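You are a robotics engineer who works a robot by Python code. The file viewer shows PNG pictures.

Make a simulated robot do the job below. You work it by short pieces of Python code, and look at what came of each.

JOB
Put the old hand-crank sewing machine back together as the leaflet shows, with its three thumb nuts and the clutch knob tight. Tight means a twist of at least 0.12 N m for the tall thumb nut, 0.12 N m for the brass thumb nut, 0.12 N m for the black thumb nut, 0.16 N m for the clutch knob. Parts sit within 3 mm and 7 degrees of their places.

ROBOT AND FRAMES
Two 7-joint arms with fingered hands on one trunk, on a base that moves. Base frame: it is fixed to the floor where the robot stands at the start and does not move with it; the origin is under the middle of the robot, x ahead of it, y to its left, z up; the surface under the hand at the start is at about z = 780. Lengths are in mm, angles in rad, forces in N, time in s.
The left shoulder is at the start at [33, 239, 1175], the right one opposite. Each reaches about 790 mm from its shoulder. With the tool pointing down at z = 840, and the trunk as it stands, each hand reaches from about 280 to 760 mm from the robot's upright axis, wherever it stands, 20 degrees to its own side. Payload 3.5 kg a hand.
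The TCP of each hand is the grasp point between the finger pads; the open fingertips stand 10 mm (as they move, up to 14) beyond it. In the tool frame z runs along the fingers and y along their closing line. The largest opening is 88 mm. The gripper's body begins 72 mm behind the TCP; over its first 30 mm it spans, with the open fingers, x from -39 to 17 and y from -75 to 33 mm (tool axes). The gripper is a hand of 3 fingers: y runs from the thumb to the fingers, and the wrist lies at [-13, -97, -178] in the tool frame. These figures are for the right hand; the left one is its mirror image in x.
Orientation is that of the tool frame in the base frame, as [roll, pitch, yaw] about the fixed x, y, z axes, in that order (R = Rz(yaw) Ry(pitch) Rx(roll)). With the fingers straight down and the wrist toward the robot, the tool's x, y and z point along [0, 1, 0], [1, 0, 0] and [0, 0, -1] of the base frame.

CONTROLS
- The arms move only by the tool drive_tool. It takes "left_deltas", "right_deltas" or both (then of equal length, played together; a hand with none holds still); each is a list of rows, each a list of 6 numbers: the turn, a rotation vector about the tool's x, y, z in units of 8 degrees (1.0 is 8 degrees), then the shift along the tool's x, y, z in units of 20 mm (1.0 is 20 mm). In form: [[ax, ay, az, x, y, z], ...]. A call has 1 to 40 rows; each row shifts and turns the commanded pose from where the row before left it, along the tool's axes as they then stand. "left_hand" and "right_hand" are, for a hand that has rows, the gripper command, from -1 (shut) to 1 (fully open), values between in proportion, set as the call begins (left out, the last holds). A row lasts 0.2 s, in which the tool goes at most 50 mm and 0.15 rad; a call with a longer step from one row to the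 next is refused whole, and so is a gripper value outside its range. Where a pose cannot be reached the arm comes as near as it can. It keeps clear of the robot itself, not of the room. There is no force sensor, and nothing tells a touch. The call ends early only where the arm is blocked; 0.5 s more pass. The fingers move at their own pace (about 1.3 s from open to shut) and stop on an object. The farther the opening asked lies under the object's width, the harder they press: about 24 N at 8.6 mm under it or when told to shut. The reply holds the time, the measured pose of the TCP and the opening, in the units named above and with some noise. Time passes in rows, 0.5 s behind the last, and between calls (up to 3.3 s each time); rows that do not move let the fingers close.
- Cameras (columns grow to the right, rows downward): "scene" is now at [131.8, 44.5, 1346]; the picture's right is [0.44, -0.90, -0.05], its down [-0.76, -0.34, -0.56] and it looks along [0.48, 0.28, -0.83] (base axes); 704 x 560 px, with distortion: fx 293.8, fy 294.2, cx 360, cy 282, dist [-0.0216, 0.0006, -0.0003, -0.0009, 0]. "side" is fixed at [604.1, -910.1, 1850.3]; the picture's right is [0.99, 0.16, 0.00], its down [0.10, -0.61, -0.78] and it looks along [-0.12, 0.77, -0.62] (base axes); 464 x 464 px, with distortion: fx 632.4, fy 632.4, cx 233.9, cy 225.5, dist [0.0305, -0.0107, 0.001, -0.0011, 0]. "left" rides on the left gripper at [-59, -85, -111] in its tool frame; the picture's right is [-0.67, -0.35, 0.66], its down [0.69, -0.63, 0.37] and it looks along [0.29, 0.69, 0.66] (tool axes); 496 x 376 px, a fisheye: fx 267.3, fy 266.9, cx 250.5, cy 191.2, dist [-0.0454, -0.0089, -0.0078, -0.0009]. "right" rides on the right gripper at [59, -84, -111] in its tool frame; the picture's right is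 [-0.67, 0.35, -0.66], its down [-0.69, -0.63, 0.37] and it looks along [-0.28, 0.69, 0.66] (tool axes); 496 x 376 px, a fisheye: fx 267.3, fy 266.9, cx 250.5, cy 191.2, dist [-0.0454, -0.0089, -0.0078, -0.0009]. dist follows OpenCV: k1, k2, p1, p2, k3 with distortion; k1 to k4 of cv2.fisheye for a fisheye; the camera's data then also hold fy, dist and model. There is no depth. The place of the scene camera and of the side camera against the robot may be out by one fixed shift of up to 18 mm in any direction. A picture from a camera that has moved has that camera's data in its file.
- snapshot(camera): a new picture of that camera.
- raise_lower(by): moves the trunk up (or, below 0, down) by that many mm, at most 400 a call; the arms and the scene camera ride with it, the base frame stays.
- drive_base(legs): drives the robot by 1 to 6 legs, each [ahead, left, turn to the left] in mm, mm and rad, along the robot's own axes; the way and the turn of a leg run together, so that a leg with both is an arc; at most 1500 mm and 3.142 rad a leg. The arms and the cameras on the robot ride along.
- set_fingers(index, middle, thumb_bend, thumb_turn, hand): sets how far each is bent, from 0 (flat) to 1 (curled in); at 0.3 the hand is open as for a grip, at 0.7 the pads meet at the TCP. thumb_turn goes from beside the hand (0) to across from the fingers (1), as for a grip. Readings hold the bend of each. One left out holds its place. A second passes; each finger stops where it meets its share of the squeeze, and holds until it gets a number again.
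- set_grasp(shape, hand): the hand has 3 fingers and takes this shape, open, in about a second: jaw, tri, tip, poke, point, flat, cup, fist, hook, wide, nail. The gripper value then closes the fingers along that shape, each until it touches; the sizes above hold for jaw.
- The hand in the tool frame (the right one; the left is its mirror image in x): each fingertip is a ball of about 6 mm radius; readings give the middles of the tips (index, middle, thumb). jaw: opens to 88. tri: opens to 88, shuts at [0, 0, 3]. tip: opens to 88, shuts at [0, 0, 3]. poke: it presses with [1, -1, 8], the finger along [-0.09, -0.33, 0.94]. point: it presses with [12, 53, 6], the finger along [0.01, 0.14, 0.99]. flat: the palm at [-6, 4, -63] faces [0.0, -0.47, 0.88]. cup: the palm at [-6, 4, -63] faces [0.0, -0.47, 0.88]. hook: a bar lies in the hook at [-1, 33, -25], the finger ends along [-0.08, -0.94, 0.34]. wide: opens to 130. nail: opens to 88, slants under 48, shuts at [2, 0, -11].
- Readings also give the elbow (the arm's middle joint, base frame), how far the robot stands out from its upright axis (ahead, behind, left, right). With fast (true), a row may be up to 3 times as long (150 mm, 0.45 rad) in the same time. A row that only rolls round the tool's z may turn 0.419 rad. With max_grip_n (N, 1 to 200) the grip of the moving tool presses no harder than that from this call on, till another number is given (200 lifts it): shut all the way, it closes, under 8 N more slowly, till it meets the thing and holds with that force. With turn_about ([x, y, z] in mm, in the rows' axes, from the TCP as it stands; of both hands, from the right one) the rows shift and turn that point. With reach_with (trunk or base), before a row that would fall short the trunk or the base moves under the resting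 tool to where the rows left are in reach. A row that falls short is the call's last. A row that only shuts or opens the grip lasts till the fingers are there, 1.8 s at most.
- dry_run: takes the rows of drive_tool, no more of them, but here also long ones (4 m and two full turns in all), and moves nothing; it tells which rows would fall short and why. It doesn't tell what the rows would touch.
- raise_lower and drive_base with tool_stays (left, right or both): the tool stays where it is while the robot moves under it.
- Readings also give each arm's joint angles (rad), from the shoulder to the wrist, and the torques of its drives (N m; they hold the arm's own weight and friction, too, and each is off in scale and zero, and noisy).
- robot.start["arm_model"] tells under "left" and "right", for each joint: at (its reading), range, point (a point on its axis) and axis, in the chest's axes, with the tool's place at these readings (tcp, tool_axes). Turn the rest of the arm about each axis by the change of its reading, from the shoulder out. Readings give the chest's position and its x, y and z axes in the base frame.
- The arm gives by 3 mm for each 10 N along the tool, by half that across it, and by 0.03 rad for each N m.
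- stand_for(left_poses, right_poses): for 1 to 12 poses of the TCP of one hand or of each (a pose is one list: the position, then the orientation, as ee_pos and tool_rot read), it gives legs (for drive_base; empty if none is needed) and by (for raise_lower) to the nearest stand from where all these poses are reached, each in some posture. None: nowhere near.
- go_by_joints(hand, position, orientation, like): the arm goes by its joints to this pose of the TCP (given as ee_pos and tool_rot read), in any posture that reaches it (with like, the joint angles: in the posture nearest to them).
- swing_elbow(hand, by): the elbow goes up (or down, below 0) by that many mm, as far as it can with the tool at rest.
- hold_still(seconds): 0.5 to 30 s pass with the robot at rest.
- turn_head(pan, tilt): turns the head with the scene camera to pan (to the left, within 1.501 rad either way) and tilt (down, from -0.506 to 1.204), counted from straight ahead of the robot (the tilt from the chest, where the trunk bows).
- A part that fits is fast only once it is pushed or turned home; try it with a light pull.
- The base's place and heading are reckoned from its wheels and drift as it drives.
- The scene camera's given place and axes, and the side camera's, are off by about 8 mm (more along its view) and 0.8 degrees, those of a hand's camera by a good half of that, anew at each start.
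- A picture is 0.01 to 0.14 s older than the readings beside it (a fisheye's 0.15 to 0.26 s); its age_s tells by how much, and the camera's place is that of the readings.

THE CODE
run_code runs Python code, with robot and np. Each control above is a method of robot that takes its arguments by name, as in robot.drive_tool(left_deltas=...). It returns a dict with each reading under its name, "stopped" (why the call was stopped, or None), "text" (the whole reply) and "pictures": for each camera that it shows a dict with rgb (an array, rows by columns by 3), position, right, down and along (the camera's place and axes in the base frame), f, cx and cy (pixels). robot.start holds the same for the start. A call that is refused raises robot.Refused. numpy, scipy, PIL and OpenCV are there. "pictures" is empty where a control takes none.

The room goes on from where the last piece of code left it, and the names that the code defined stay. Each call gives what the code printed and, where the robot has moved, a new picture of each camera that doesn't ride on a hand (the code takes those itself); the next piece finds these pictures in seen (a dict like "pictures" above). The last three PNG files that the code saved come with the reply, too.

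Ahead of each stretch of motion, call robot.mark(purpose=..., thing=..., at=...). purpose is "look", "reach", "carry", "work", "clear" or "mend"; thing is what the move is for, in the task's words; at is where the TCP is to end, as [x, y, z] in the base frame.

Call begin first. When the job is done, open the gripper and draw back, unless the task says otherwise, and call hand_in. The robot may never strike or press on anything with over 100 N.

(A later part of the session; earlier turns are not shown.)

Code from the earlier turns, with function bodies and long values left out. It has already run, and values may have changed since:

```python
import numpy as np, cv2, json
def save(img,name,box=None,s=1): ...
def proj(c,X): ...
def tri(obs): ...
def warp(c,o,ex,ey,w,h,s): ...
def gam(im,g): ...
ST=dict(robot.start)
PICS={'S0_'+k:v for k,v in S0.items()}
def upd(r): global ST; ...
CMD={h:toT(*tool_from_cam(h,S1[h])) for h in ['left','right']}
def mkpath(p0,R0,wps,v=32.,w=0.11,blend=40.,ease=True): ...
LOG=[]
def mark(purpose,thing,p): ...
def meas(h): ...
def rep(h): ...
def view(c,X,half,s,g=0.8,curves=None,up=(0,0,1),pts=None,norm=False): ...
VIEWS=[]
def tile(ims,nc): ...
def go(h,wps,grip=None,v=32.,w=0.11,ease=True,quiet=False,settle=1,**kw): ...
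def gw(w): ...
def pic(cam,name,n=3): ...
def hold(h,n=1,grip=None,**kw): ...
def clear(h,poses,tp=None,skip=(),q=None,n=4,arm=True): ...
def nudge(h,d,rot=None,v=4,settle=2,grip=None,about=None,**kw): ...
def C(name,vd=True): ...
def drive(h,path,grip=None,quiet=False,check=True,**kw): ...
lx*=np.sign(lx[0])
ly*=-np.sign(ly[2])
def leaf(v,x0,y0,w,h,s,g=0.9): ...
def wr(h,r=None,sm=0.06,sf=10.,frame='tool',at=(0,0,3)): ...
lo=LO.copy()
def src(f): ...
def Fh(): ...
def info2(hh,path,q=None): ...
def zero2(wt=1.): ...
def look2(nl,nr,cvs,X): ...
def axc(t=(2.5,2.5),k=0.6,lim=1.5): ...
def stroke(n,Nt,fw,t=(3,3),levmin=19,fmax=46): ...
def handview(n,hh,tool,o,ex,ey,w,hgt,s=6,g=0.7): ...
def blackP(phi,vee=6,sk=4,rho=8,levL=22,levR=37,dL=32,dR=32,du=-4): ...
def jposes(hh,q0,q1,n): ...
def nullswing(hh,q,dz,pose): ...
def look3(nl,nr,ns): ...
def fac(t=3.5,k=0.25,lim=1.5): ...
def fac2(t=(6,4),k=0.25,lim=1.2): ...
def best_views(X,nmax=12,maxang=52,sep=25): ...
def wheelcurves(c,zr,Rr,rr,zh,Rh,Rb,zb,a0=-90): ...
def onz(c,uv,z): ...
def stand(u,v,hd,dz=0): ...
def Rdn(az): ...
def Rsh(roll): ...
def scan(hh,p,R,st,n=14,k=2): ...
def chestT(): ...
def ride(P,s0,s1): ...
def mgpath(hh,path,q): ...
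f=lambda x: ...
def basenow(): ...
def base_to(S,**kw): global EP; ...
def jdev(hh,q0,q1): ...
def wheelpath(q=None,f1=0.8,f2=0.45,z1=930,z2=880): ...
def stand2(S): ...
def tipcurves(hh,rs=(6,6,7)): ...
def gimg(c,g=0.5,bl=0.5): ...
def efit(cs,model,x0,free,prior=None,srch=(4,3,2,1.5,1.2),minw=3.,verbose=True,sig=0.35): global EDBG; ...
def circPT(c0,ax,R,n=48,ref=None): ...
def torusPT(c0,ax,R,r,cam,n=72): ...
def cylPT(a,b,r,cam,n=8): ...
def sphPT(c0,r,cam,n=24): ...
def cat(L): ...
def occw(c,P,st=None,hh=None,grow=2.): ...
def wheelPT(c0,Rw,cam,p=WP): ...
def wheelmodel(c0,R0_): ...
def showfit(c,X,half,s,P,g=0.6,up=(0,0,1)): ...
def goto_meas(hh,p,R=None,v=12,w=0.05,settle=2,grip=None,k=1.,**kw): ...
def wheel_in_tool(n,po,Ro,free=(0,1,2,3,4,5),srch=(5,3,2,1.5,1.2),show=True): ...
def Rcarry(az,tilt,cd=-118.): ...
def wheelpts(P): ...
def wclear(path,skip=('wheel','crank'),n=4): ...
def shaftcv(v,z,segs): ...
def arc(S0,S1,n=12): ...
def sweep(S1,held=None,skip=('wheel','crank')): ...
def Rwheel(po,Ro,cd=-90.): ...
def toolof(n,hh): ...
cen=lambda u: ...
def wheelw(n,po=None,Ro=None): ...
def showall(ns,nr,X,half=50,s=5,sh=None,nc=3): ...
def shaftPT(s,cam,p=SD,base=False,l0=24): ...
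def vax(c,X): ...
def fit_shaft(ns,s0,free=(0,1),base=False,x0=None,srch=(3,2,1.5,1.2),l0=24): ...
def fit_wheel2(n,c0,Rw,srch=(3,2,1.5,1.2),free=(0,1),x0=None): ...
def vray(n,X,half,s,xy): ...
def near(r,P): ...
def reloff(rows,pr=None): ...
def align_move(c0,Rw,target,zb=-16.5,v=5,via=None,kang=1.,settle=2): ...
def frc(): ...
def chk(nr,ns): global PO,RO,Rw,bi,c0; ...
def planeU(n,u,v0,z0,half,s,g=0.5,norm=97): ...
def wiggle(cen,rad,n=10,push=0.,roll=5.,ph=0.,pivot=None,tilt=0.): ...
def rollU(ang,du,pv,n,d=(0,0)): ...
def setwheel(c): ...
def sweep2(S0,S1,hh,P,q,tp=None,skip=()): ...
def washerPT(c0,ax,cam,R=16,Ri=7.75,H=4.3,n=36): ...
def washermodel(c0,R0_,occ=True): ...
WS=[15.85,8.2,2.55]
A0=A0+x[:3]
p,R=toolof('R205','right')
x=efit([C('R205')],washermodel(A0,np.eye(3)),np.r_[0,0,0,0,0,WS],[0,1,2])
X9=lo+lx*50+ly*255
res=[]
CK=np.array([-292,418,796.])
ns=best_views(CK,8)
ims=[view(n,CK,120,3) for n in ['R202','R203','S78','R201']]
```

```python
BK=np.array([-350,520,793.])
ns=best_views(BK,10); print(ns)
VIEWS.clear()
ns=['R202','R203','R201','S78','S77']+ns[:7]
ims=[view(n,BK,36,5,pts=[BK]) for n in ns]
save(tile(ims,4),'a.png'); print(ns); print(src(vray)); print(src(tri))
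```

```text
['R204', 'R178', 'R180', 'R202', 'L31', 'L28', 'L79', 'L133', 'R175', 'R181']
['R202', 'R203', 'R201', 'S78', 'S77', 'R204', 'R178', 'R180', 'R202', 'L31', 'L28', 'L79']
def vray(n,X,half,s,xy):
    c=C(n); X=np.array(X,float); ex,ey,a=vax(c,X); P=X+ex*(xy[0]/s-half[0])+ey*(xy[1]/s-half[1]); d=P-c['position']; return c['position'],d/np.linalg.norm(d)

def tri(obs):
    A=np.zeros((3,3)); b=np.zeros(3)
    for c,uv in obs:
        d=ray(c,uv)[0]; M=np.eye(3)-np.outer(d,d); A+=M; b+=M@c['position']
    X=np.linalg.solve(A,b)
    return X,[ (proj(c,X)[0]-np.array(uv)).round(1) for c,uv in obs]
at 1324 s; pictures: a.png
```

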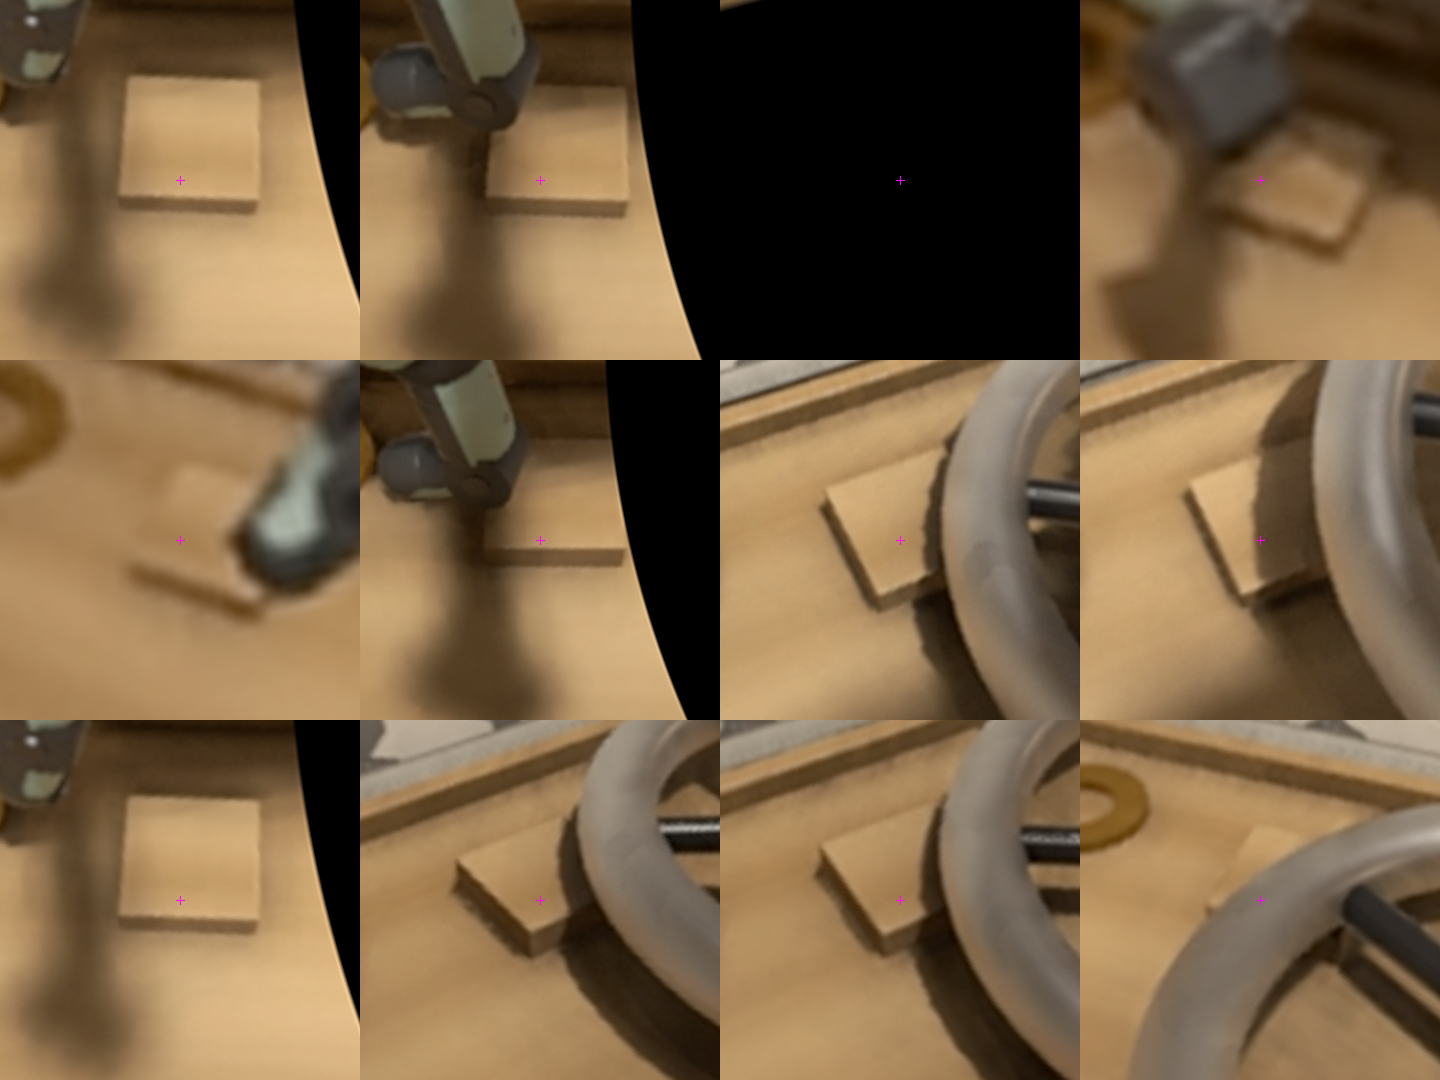

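```python
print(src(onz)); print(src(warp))
def topv(n,cen,half,s,z,g=0.8):
    c=C(n); o=np.array([cen[0]-half,cen[1]+half,z]); return gam(warp(c,o,np.array([1.,0,0]),np.array([0,-1.,0]),2*half,2*half,s),g)
ims=[topv('S78',(-292,418),30,8,796),topv('S78',(-397.8,457),30,8,792.5),topv('S78',(-404,542),30,8,790),topv('R202',(-292,418),30,8,796),topv('R202',(-397.8,457),30,8,792.5),topv('R202',(-404,542),30,8,790)]
for im in ims: cv2.drawMarker(im,(240,240),(0,255,0),0,30,1)
save(tile(ims,3),'a.png')
```

```text
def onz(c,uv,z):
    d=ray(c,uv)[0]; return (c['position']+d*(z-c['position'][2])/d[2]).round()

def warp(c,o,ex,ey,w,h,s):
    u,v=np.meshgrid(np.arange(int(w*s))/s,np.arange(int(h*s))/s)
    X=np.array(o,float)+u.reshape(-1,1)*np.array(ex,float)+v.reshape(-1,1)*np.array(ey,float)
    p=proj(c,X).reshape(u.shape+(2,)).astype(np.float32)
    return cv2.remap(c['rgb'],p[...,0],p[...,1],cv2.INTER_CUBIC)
at 1324 s; pictures: a.png
```

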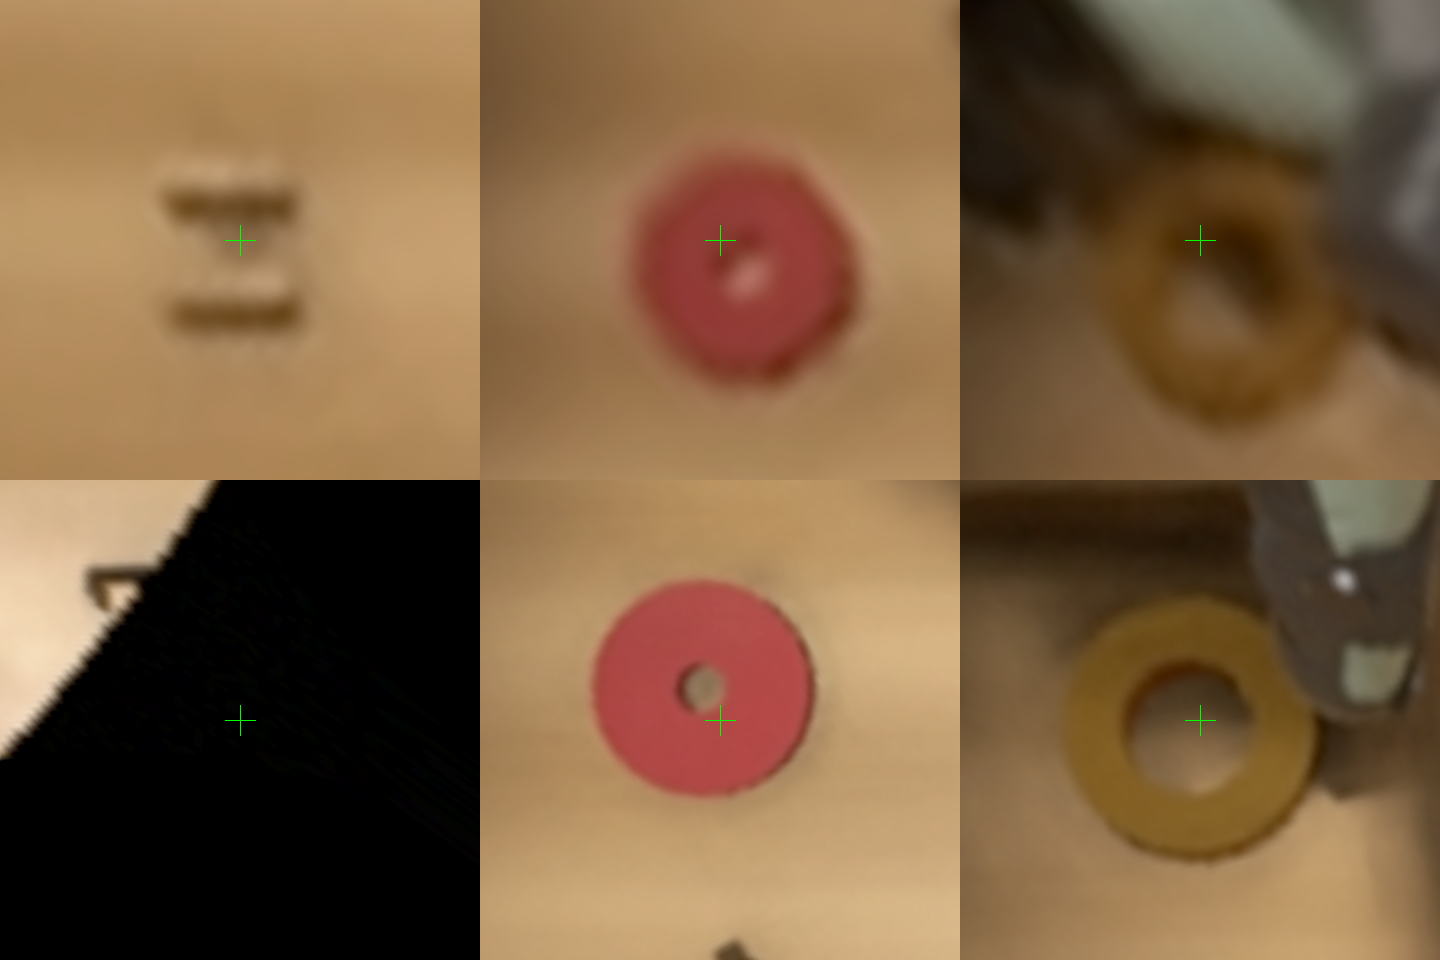

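```python
CK=np.array([-300,426.3,796.])
p,R=CMD['right']
# plan check for the carry
pa=p+[0,0,24]; pb=np.r_[CK[:2],pa[2]]
path=mkpath(p,R,[(pa,R),(pb,Rdn(170))],v=25,w=0.08)
info2('right',path); print(clear('right',path))
mark('reach','brass washer',meas('right')[0])
hold('right',1,grip=-1,max_grip_n=5)
for i in range(3):
    w0=ST['right_width']; hold('right',2)
    if abs(ST['right_width']-w0)<0.3: break
print(ST['right_fingertips'],wr('right',frame='table'))
pic('right','R206',3)
save(view('R206',A0,45,8),'a.png')
```

```text
right 10 ok True [ 0.93  0.61 -1.04  1.7   1.08 -1.12  0.67] mg 0.58 (row 0, q2) maxdq 0.18 elb [ 84. 433. 999.] wr [-202.  422.  984.]
clear: [('tray', (4.8, 'thumb', 0)), ('table', (9.8, 'thumb', 0)), ('plate', (16.4, 'forearm', 9)), ('head', (17.7, 'forearm', 9))] | IK fail [] q end [ 0.93   0.606 -1.042  1.696  1.075 -1.124  0.672] mg 0.58
None
right t 1325.4 pos [-404.082  543.766  784.3  ] err [ 2.618 -0.221  2.304] rot err deg [-0.11   0.034 -0.08 ] w 25.7 q [1.211, 0.199, -0.958, 0.675, 1.309, -0.852, 0.105] elb [ -57.  399. 1035.] chest z 1163.4
right t 1325.9 pos [-404.176  543.801  784.3  ] err [ 2.525 -0.186  2.304] rot err deg [-0.11   0.034 -0.08 ] w 25.8 q [1.211, 0.199, -0.958, 0.675, 1.309, -0.852, 0.105] elb [ -57.  399. 1035.] chest z 1163.3
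[[1.7, 15.9, -11.3], [-7.0, -3.0, -46.8], [1.9, -22.4, -11.5]] (array([ 0.7, -1. ,  5.3]), array([-0.007,  0.009, -0.046]), 0.063)
at 1326 s; pictures: scene, side, a.png
```

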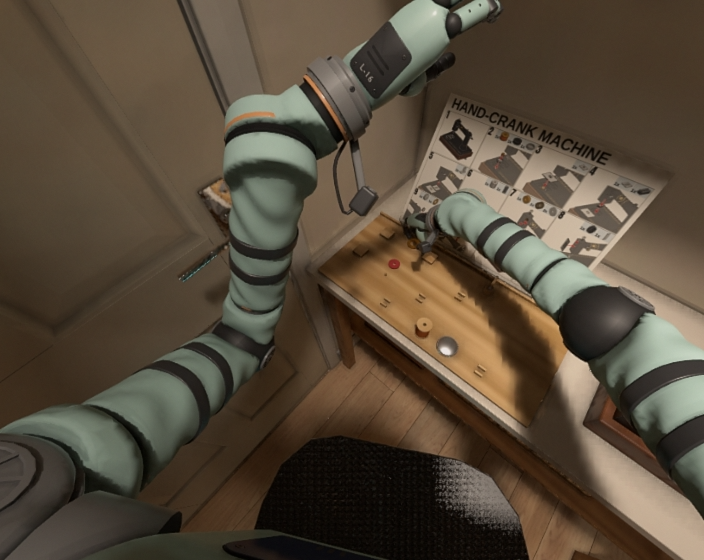

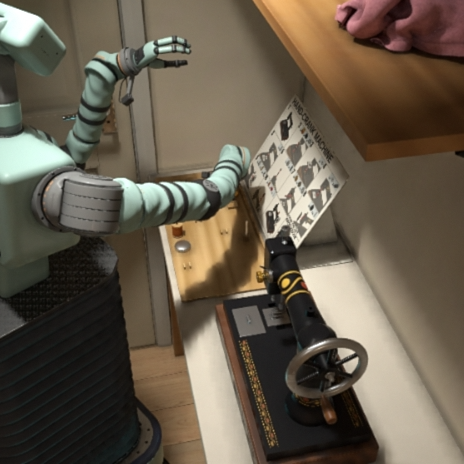

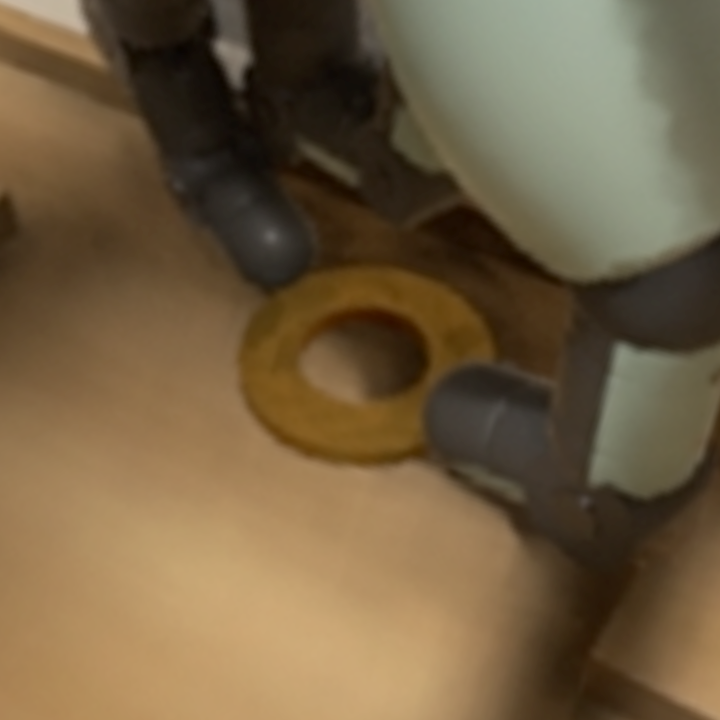

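```python
p,R=toolof('R206','right')
c0=A0.copy(); c0[2]=789.0
x=efit([C('R206')],washermodel(c0,np.eye(3)),np.r_[0,0,0,0,0,WS],[0,1]); cw=c0+x[:3]; wt=(cw-p)@R; print(cw,wt)
pc,Rc=CMD['right']; pm,Rm=meas('right')
for az in (150,163,175):
    Rn=Rdn(az); pb=CK-Rn@np.r_[wt[:2],0]; pb[2]=805
    path=mkpath(pc,Rc,[(pc+[0,0,22],Rc),(pb,Rn),(pb-[0,0,8],Rn)],v=25,w=0.08)
    print(az,pb); clear('right',path)
```

```text
fit [ 0.61  0.23  0.    0.    0.   15.85  8.2   2.55] sd [0.11 0.09] n 39 / 48 med 0.17
[-403.454  540.992  789.   ] [ 1.729 -1.668 -3.71 ]
150 [-300.58   428.632  805.   ]
clear: [('tray', (5.0, 'thumb', 0)), ('table', (10.0, 'thumb', 0)), ('spool', (22.0, 'thumb', 9)), ('leaflet', (23.5, 'middle', 0))] | IK fail [] q end [ 0.897  0.542 -1.052  1.724  0.852 -1.328  1.177] mg 0.58
163 [-301.09   428.441  805.   ]
clear: [('tray', (5.0, 'thumb', 0)), ('table', (10.0, 'thumb', 0)), ('plate', (22.1, 'forearm', 8)), ('leaflet', (23.5, 'middle', 0))] | IK fail [] q end [ 0.914  0.58  -1.05   1.692  0.972 -1.166  0.844] mg 0.58
175 [-301.511  428.168  805.   ]
clear: [('tray', (5.0, 'thumb', 0)), ('table', (10.0, 'thumb', 0)), ('plate', (17.7, 'forearm', 8)), ('head', (19.3, 'forearm', 9))] | IK fail [] q end [ 0.933  0.596 -1.045  1.639  1.143 -1.067  0.505] mg 0.58
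at 1326 s; pictures: none, as the robot has not moved
```

```python
Rn=Rdn(160); pb=CK-Rn@np.r_[wt[:2],0]; pb[2]=804
pe=pb-[0,0,6.5]
mark('carry','brass washer',pe)
path=[(pc+[0,0,z],Rc) for z in (3,9,16,21)]+mkpath(pc+[0,0,21],Rc,[(pb,Rn)],v=26,w=0.08)+[(pb-[0,0,4],Rn),(pe,Rn),(pe,Rn)]
drive('right',path)
pic('right','R207',3); print(ST['right_fingertips'],wr('right',frame='table'))
save(view('R207',CK,45,8),'a.png')
```

```text
right t 1329.8 pos [-298.82   428.152  797.5  ] err [ 2.156 -0.343  0.   ] rot err deg [-0.065 -0.012  0.21 ] w 24.9 q [0.892, 0.585, -1.031, 1.728, 0.941, -1.211, 0.918] elb [ 86. 425. 988.] chest z 1165.2
[[1.6, 16.6, -10.1], [-7.1, -3.1, -45.1], [0.3, -21.8, -10.2]] (array([ 0.5, -0.4,  0.1]), array([-0.02 ,  0.019, -0.046]), 0.06)
at 1330 s; pictures: scene, side, a.png
```

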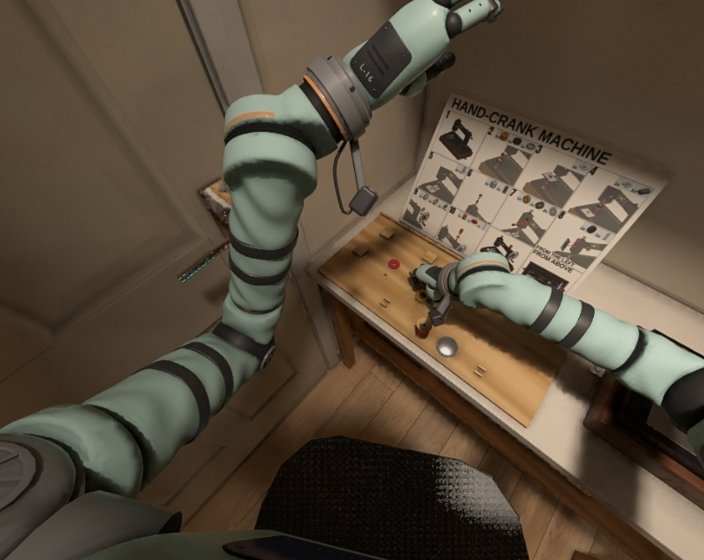

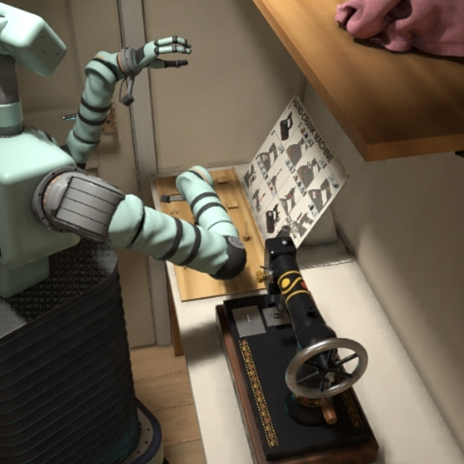

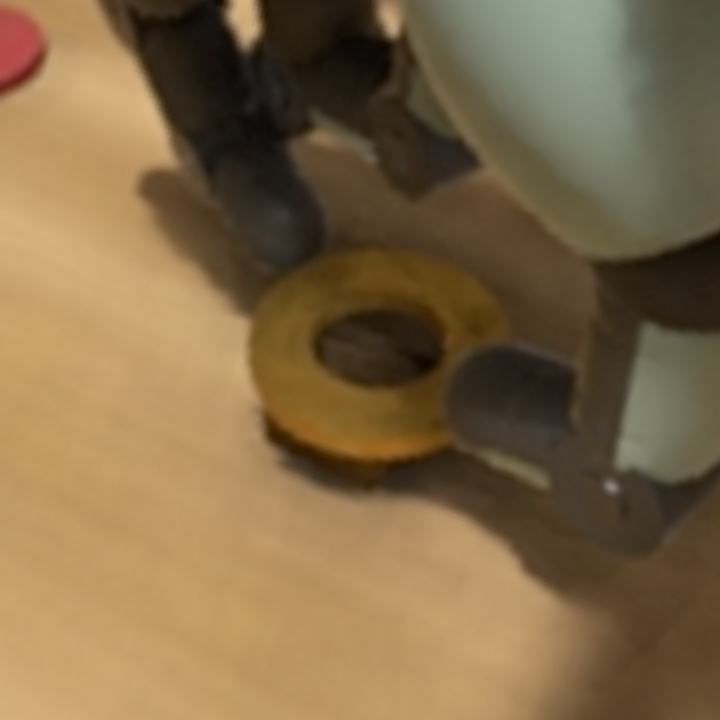

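```python
p,R=toolof('R207','right')
cw=p+R@wt
x=efit([C('R207')],washermodel(cw,np.eye(3)),np.r_[0,0,0,0,0,WS],[0,1,2,3,4]); print(cw+x[:3],(cw+x[:3]-p)@R)
nudge('right',[-1,0,-4.5],v=3,settle=2)
print(ST['right_fingertips'],wr('right',frame='table'))
pic('right','R208',3)
p,R=toolof('R208','right'); cw=p+R@wt
x=efit([C('R208')],washermodel(cw,np.eye(3)),np.r_[0,0,0,0,0,WS],[0,1,2,3,4]); print(cw+x[:3],(cw+x[:3]-p)@R)
save(tile([view('R207',CK,30,10,norm=99.5),view('R208',CK,30,10,norm=99.5)],2),'a.png')
```

```text
fit [ 0.61  0.09 -0.72 -0.11  0.38 15.85  8.2   2.55] sd [0.59 0.87 1.11 1.14 0.99] n 42 / 48 med 0.18
[-296.437  425.016  801.467] [ 1.439 -2.213 -2.991]
right t 1330.7 pos [-299.991  428.163  794.4  ] err [ 1.986 -0.333  1.4  ] rot err deg [-0.065 -0.012  0.21 ] w 25.0 q [0.888, 0.576, -1.035, 1.712, 0.93, -1.199, 0.911] elb [ 83. 423. 990.] chest z 1165.2
[[1.6, 16.6, -10.1], [-7.1, -3.1, -45.1], [0.3, -21.8, -10.2]] (array([-0. , -0.2, -0.2]), array([-0.005,  0.012, -0.058]), 0.061)
fit [ 0.4   0.36 -0.99  0.97 -0.1  15.85  8.2   2.55] sd [0.52 0.8  1.01 1.06 1.04] n 36 / 48 med 0.09
[-299.127  426.952  797.426] [ 1.254 -1.923 -2.723]
at 1331 s; pictures: scene, side, a.png
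```

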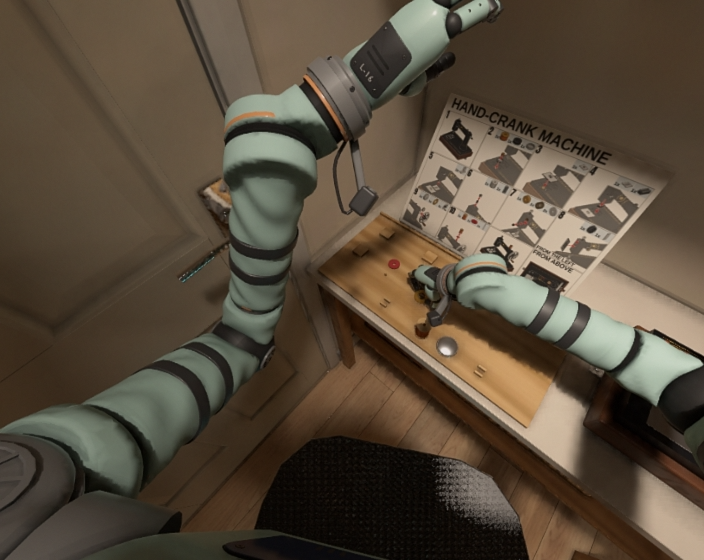

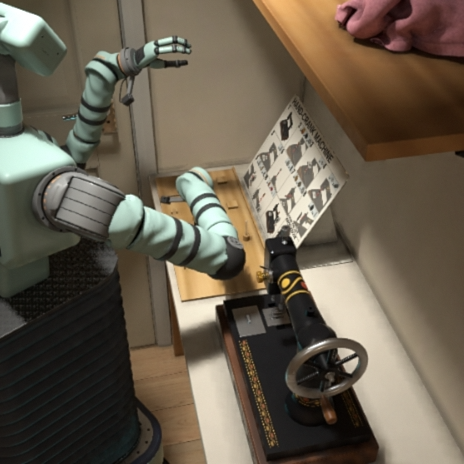

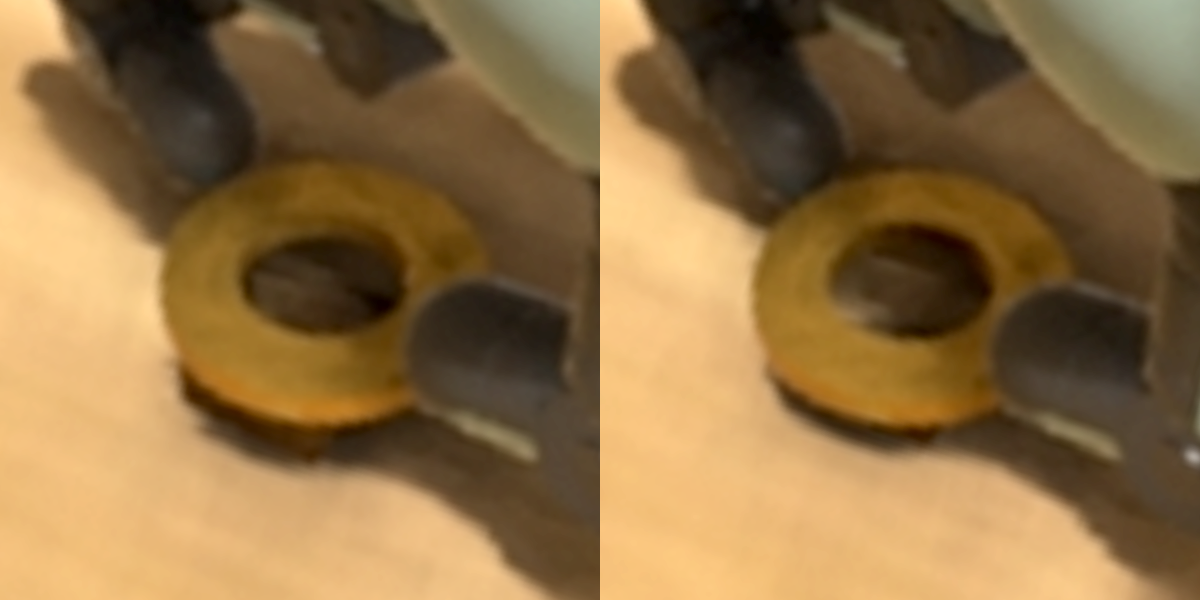

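```python
nudge('right',[0,0,-1.8],v=2,settle=1)
print(wr('right',frame='table'))
p,R=CMD['right']
mark('clear','brass washer',p+[0,0,26])
hold('right',2,grip=gw(44),max_grip_n=200)
go('right',[(p+[0,0,26],R)],v=14,settle=0)
r=upd(robot.set_grasp(shape='tri',hand='right')); rep('right')
pic('right','R209',4)
p,R=toolof('R209','right'); cw=np.array([-299.1,427,796.])
x=efit([C('R209')],washermodel(cw,np.eye(3)),np.r_[0,0,0,0,0,WS],[0,1,2,3,4],srch=(6,4,3,2,1.5,1.2)); print(cw+x[:3],(cw+x[:3]-p)@R,p)
save(view('R209',CK,50,7),'a.png')
```

```text
right t 1331.2 pos [-299.768  428.187  794.1  ] err [ 2.208 -0.309  2.9  ] rot err deg [-0.042  0.051  0.21 ] w 25.6 q [0.887, 0.576, -1.035, 1.71, 0.929, -1.196, 0.909] elb [ 83. 423. 990.] chest z 1165.2
(array([ 1. , -0.2,  4.1]), array([-0.03 ,  0.004,  0.026]), 0.061)
right t 1332.6 pos [-300.495  429.953  792.5  ] err [1.481 1.458 1.3  ] rot err deg [-0.065 -0.012  0.21 ] w 43.1 q [0.885, 0.574, -1.037, 1.71, 0.927, -1.196, 0.908] elb [ 84. 420. 986.] chest z 1165.2
right t 1333.7 pos [-299.5    429.474  817.8  ] err [2.477 0.979 0.6  ] rot err deg [-0.042  0.051  0.095] w 43.6 q [0.92, 0.599, -1.014, 1.765, 0.988, -1.264, 0.942] elb [ 85. 429. 994.] chest z 1165.2
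right t 1334.6 pos [-299.57   429.287  817.6  ] err [2.406 0.791 0.4  ] rot err deg [-0.096  0.071  0.152] w 79.6 q [0.92, 0.599, -1.016, 1.765, 0.988, -1.264, 0.942] elb [ 82. 430. 999.] chest z 1165.2
fit [ 2.67 -0.72  1.13  6.39  4.1  15.85  8.2   2.55] sd [0.49 0.8  1.26 1.81 1.84] n 43 / 48 med 0.15
[-296.432  426.285  797.131] [ 2.974 -3.372 21.166] [-298.551  430.245  818.297]
at 1335 s; pictures: scene, side, a.png
```

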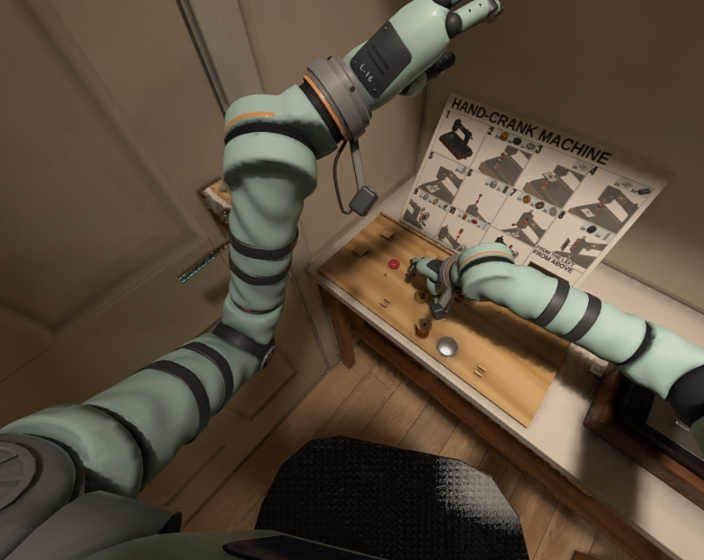

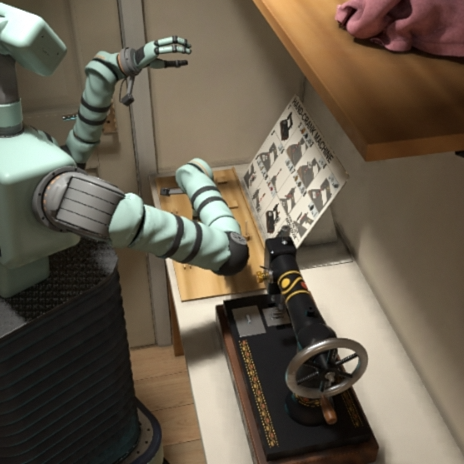

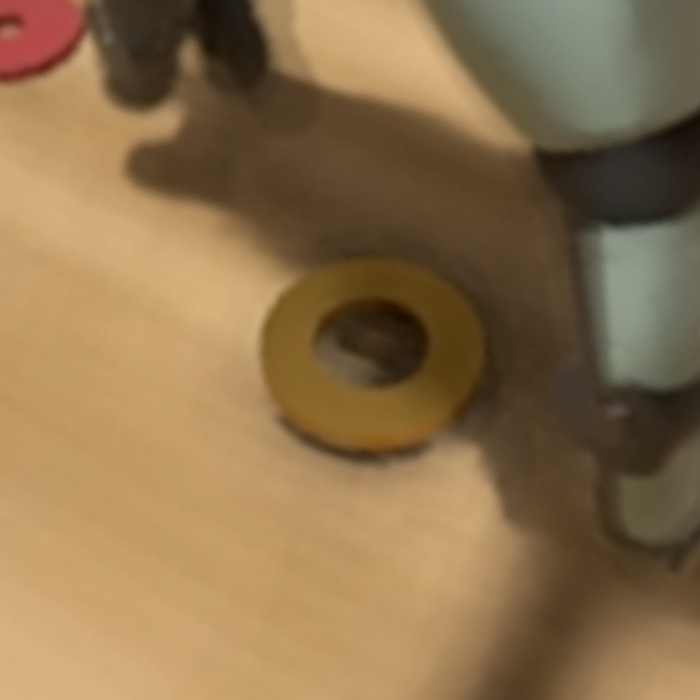

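```python
cw=np.array([-297.,426.5,797.2])
x=efit([C('R209')],washermodel(cw,np.eye(3)),np.r_[0,0,0,0,0,WS],[0,1]); cw=cw+x[:3]; print(cw,(cw-p)@R)
x2=efit([C('R209')],washermodel(cw,np.eye(3)),np.r_[0,0,0,0,0,WS],[0,1,2]); print(cw+x2[:3])
print(ST['right_fingertips'])
# where do tri tips sit at w~30 (from earlier logs)?
L=[(l[2][hh+'_width'],l[2][hh+'_fingertips']) for l in LOG for hh in [l[0]] if hh=='right' and hh+'_fingertips' in l[2] and abs(abs(l[2][hh+'_fingertips'][0][0])-6.85)<1 and abs(abs(l[2][hh+'_fingertips'][1][0])-6.85)<1 and 22<l[2][hh+'_width']<45]
print(len(L)); 
for a in L[::max(1,len(L)//12)]: print(a)
```

```text
fit [-0.17  0.89  0.    0.    0.   15.85  8.2   2.55] sd [0.12 0.11] n 43 / 48 med 0.18
[-297.168  427.386  797.2  ] [ 2.189 -2.305 21.097]
fit [-0.2   0.29 -0.45  0.    0.   15.85  8.2   2.55] sd [0.31 0.46 0.72] n 43 / 48 med 0.15
[-297.363  427.675  796.747]
[[7.5, 48.9, 2.5], [-7.7, 42.6, 2.9], [1.3, -49.3, 1.4]]
1
(41.0, [[6.9, 27.4, 3.5], [-6.9, 27.2, 3.1], [-0.2, -26.6, 3.1]])
at 1335 s; pictures: none, as the robot has not moved
```

```python
cw=np.array([-297.2,427.4,797.1])
pt=cw-R@np.array([0,1.3,3.6]); print(pt)
mark('reach','brass washer',pt)
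pc,Rc=CMD['right']
go('right',[(pc+(pt-p)+[0,0,-0.3],Rc)],v=8,grip=gw(38),settle=3)
print(ST['right_fingertips'],wr('right',frame='table'))
pic('right','R210',4)
p,R=toolof('R210','right')
x=efit([C('R210')],washermodel(cw,np.eye(3)),np.r_[0,0,0,0,0,WS],[0,1]); print(cw+x[:3],(cw+x[:3]-p)@R,p)
x=efit([C('R210')],washermodel(cw,np.eye(3)),np.r_[0,0,0,0,0,WS],[0,1,2]); print(cw+x[:3],(cw+x[:3]-p)@R,p)
save(view('R210',CK,40,9),'a.png')
```

```text
[-295.971  426.96   800.698]
right t 1336.6 pos [-297.67   424.092  799.   ] err [ 1.727 -1.119 -0.301] rot err deg [-0.096  0.071  0.152] w 38.7 q [0.888, 0.583, -1.03, 1.742, 0.939, -1.227, 0.929] elb [ 87. 422. 988.] chest z 1165.2
[[6.9, 24.8, 3.0], [-6.6, 25.0, 2.5], [-0.3, -26.1, 2.2]] (array([-0.5, -0. , -0.8]), array([-0.001,  0.023, -0.05 ]), 0.06)
fit [-0.02 -1.74  0.    0.    0.   15.85  8.2   2.55] sd [0.13 0.12] n 36 / 48 med 0.20
[-297.223  425.657  797.1  ] [-0.483  0.277  2.389] [-297.125  425.113  799.489]
fit [ 0.69 -2.6   1.17  0.    0.   15.85  8.2   2.55] sd [0.46 0.59 0.82] n 36 / 48 med 0.20
[-296.511  424.803  798.274] [ 0.08  -0.684  1.216] [-297.125  425.113  799.489]
at 1337 s; pictures: scene, side, a.png
```

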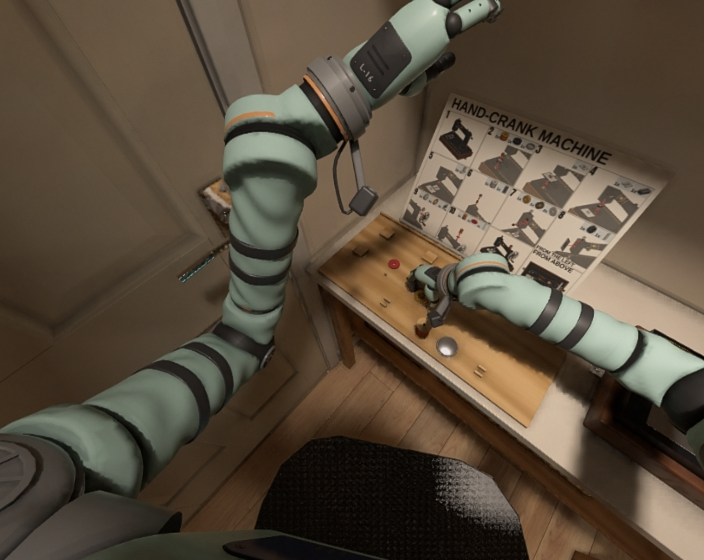

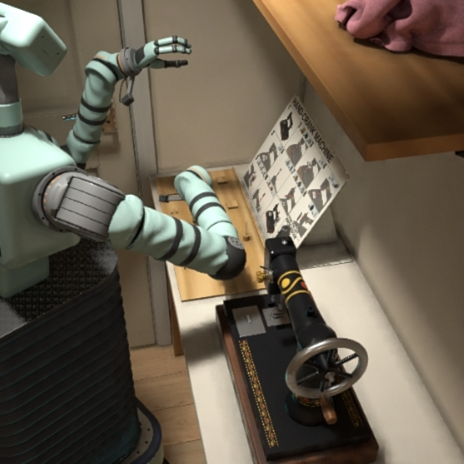

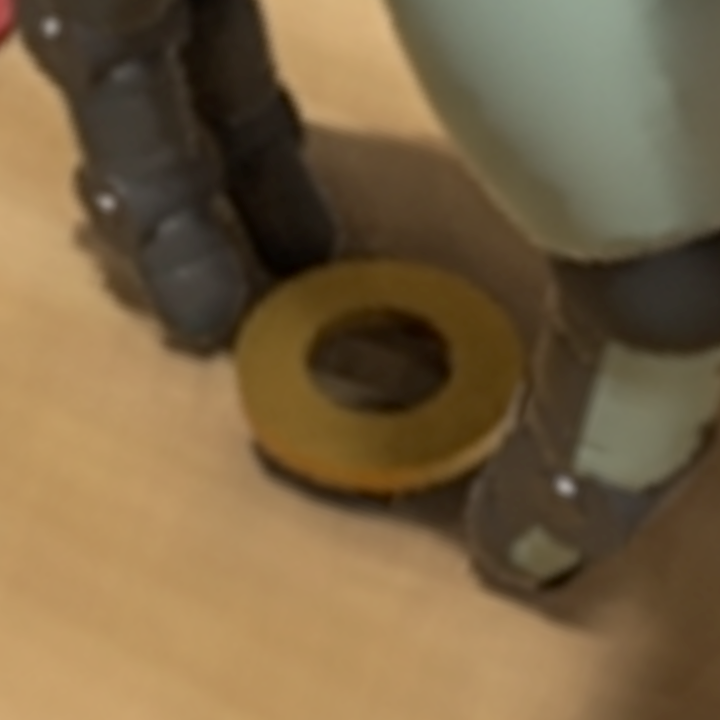

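```python
nudge('right',[0,0,0.8],v=2,settle=0,grip=gw(33))
hold('right',1,grip=-1,max_grip_n=4.5)
for i in range(3):
    w0=ST['right_width']; hold('right',2)
    if abs(ST['right_width']-w0)<0.3: break
print(ST['right_fingertips'],wr('right',frame='table'))
pic('right','R211',4)
p,R=toolof('R211','right')
x=efit([C('R211')],washermodel(cw,np.eye(3)),np.r_[0,0,0,0,0,WS],[0,1,2,3,4]); print(cw+x[:3],(cw+x[:3]-p)@R,p)
save(view('R211',CK,40,9),'a.png')
```

```text
right t 1337.3 pos [-297.67   424.092  799.   ] err [ 1.727 -1.119 -1.101] rot err deg [-0.096  0.071  0.152] w 34.6 q [0.888, 0.583, -1.03, 1.742, 0.939, -1.227, 0.93] elb [ 87. 422. 988.] chest z 1165.2
right t 1338.2 pos [-297.67   424.092  799.1  ] err [ 1.727 -1.119 -1.001] rot err deg [-0.096  0.071  0.152] w 24.1 q [0.888, 0.583, -1.03, 1.742, 0.939, -1.227, 0.93] elb [ 87. 422. 988.] chest z 1165.2
right t 1338.8 pos [-297.67   424.092  799.   ] err [ 1.727 -1.119 -1.101] rot err deg [-0.096  0.071  0.152] w 24.6 q [0.888, 0.583, -1.03, 1.742, 0.939, -1.227, 0.93] elb [ 87. 422. 988.] chest z 1165.2
right t 1339.7 pos [-297.67   424.092  799.1  ] err [ 1.727 -1.119 -1.001] rot err deg [-0.096  0.071  0.152] w 23.3 q [0.888, 0.583, -1.03, 1.742, 0.939, -1.227, 0.93] elb [ 87. 422. 988.] chest z 1165.2
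right t 1340.2 pos [-297.576  424.057  799.1  ] err [ 1.82  -1.154 -1.001] rot err deg [-0.096  0.071  0.152] w 23.5 q [0.888, 0.583, -1.03, 1.742, 0.939, -1.227, 0.93] elb [ 87. 422. 988.] chest z 1165.2
[[8.3, 15.9, 3.0], [-6.5, 18.7, 3.9], [-0.1, -19.9, 2.4]] (array([ 0.3, -0.2, -0. ]), array([-0.011,  0.002, -0.024]), 0.06)
fit [ 4.38 -4.29  4.77 -2.29 -2.83 15.85  8.2   2.55] sd [1.5  2.14 2.83 1.62 1.93] n 27 / 48 med 0.20
[-292.816  423.113  801.872] [ 0.436 -4.634 -2.272] [-297.027  425.095  799.6  ]
at 1340 s; pictures: scene, side, a.png
```

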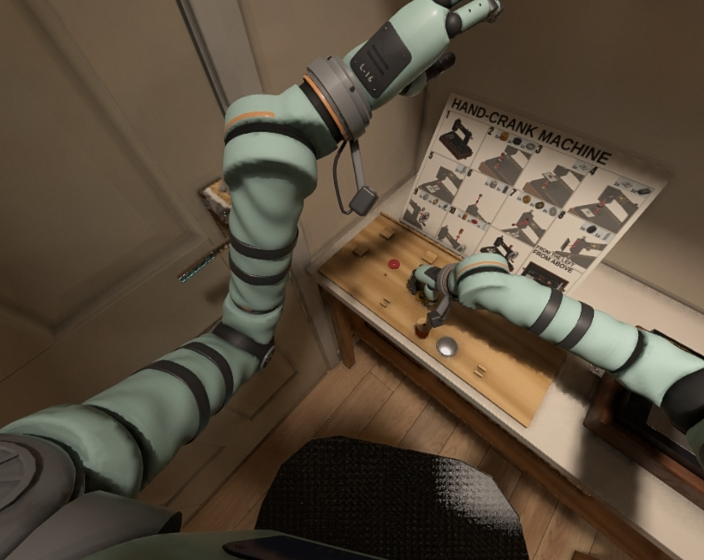

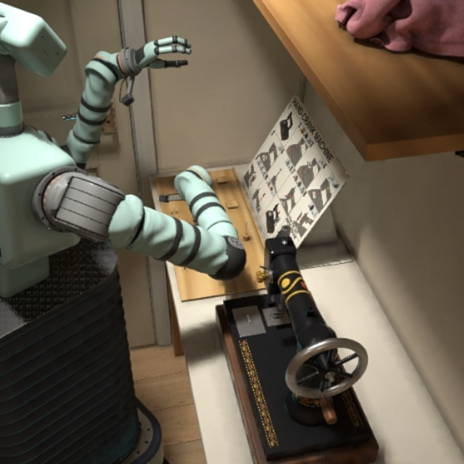

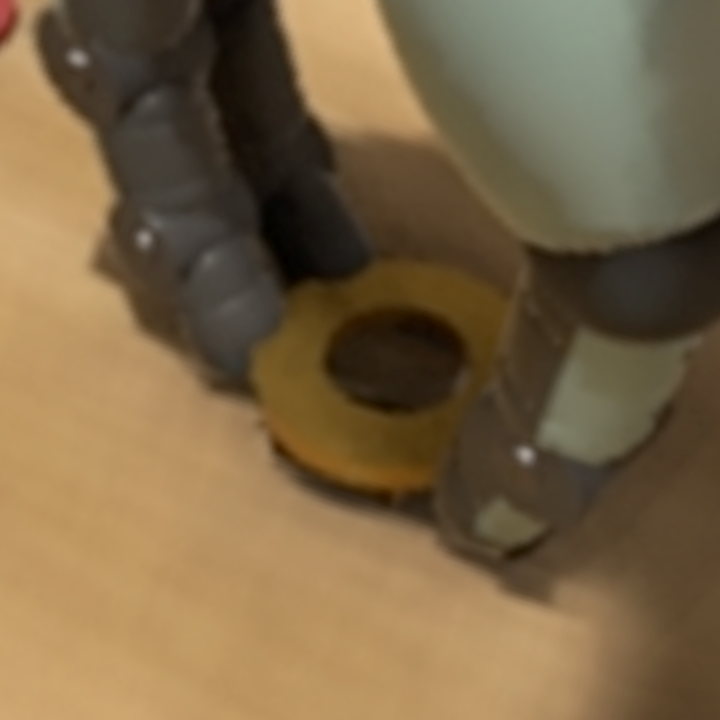

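```python
pc,Rc=CMD['right']
mark('carry','brass washer',pc+[0,0,30])
drive('right',[(pc+[0,0,z],Rc) for z in (3,9,17,25,30,30)])
print(ST['right_fingertips'])
pic('right','R212',4)
p,R=toolof('R212','right'); cw=p+R@np.array([0,-1,2.5])
x=efit([C('R212')],washermodel(cw,R),np.r_[0,0,0,0,0,WS],[0,1,2,3,4],prior=[20,20,1.,20,20,1,1,1]); print(np.array([0,-1,2.5])+x[:3])
save(view('R212',cw,40,9),'a.png')
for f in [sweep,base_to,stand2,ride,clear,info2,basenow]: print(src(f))
```

```text
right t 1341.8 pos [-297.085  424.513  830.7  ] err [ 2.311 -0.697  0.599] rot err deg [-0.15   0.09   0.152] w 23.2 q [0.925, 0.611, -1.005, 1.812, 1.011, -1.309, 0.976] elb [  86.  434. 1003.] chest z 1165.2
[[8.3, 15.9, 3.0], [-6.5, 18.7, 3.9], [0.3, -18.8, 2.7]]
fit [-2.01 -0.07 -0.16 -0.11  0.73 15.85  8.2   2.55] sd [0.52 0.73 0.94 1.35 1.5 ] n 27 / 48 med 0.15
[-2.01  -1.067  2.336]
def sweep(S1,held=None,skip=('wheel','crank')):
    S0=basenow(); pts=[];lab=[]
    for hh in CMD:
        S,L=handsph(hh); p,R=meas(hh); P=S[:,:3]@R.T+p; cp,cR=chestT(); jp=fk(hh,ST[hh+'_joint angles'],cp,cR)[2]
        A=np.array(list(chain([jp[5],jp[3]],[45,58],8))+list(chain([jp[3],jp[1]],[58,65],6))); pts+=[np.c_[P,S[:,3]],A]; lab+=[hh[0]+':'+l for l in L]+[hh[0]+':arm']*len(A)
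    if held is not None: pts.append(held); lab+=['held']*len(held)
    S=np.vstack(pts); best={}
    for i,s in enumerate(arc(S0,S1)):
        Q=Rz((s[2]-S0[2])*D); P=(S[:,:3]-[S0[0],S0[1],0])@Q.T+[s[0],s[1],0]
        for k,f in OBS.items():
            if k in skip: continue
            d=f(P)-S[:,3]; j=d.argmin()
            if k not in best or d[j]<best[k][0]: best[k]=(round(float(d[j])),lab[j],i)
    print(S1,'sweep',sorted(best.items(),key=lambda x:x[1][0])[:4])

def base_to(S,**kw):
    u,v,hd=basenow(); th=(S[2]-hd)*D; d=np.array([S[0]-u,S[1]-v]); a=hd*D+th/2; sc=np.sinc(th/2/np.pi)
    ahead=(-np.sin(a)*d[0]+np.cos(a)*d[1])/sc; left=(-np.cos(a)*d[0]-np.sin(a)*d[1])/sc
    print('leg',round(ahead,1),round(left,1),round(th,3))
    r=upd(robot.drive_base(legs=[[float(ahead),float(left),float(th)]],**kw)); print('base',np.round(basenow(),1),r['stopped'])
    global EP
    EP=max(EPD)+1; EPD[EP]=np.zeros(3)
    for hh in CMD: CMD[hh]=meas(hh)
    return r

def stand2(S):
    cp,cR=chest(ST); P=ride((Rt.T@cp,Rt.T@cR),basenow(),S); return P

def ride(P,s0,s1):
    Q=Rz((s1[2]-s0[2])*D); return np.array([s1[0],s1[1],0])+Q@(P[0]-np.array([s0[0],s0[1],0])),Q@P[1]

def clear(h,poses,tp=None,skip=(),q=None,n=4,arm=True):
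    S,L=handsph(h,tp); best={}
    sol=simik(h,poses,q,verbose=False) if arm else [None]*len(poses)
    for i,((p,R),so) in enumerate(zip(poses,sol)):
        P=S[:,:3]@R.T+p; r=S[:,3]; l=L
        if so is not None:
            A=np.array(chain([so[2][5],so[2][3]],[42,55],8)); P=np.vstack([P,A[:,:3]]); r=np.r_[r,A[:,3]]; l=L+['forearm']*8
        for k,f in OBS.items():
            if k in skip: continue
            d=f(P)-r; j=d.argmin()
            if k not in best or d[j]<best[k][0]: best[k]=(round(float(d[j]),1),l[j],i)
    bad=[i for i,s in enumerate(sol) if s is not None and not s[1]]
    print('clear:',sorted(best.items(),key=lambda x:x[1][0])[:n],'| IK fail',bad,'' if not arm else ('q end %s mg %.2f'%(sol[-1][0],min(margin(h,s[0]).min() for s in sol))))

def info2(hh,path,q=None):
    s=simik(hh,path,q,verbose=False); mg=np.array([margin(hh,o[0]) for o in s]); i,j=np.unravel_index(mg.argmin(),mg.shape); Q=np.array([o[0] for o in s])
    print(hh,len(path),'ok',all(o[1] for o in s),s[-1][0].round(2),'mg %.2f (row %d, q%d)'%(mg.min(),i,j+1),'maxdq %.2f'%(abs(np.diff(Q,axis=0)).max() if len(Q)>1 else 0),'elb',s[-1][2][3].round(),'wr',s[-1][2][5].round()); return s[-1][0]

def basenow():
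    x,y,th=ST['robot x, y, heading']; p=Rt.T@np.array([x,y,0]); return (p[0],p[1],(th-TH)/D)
at 1342 s; pictures: scene, side, a.png
```

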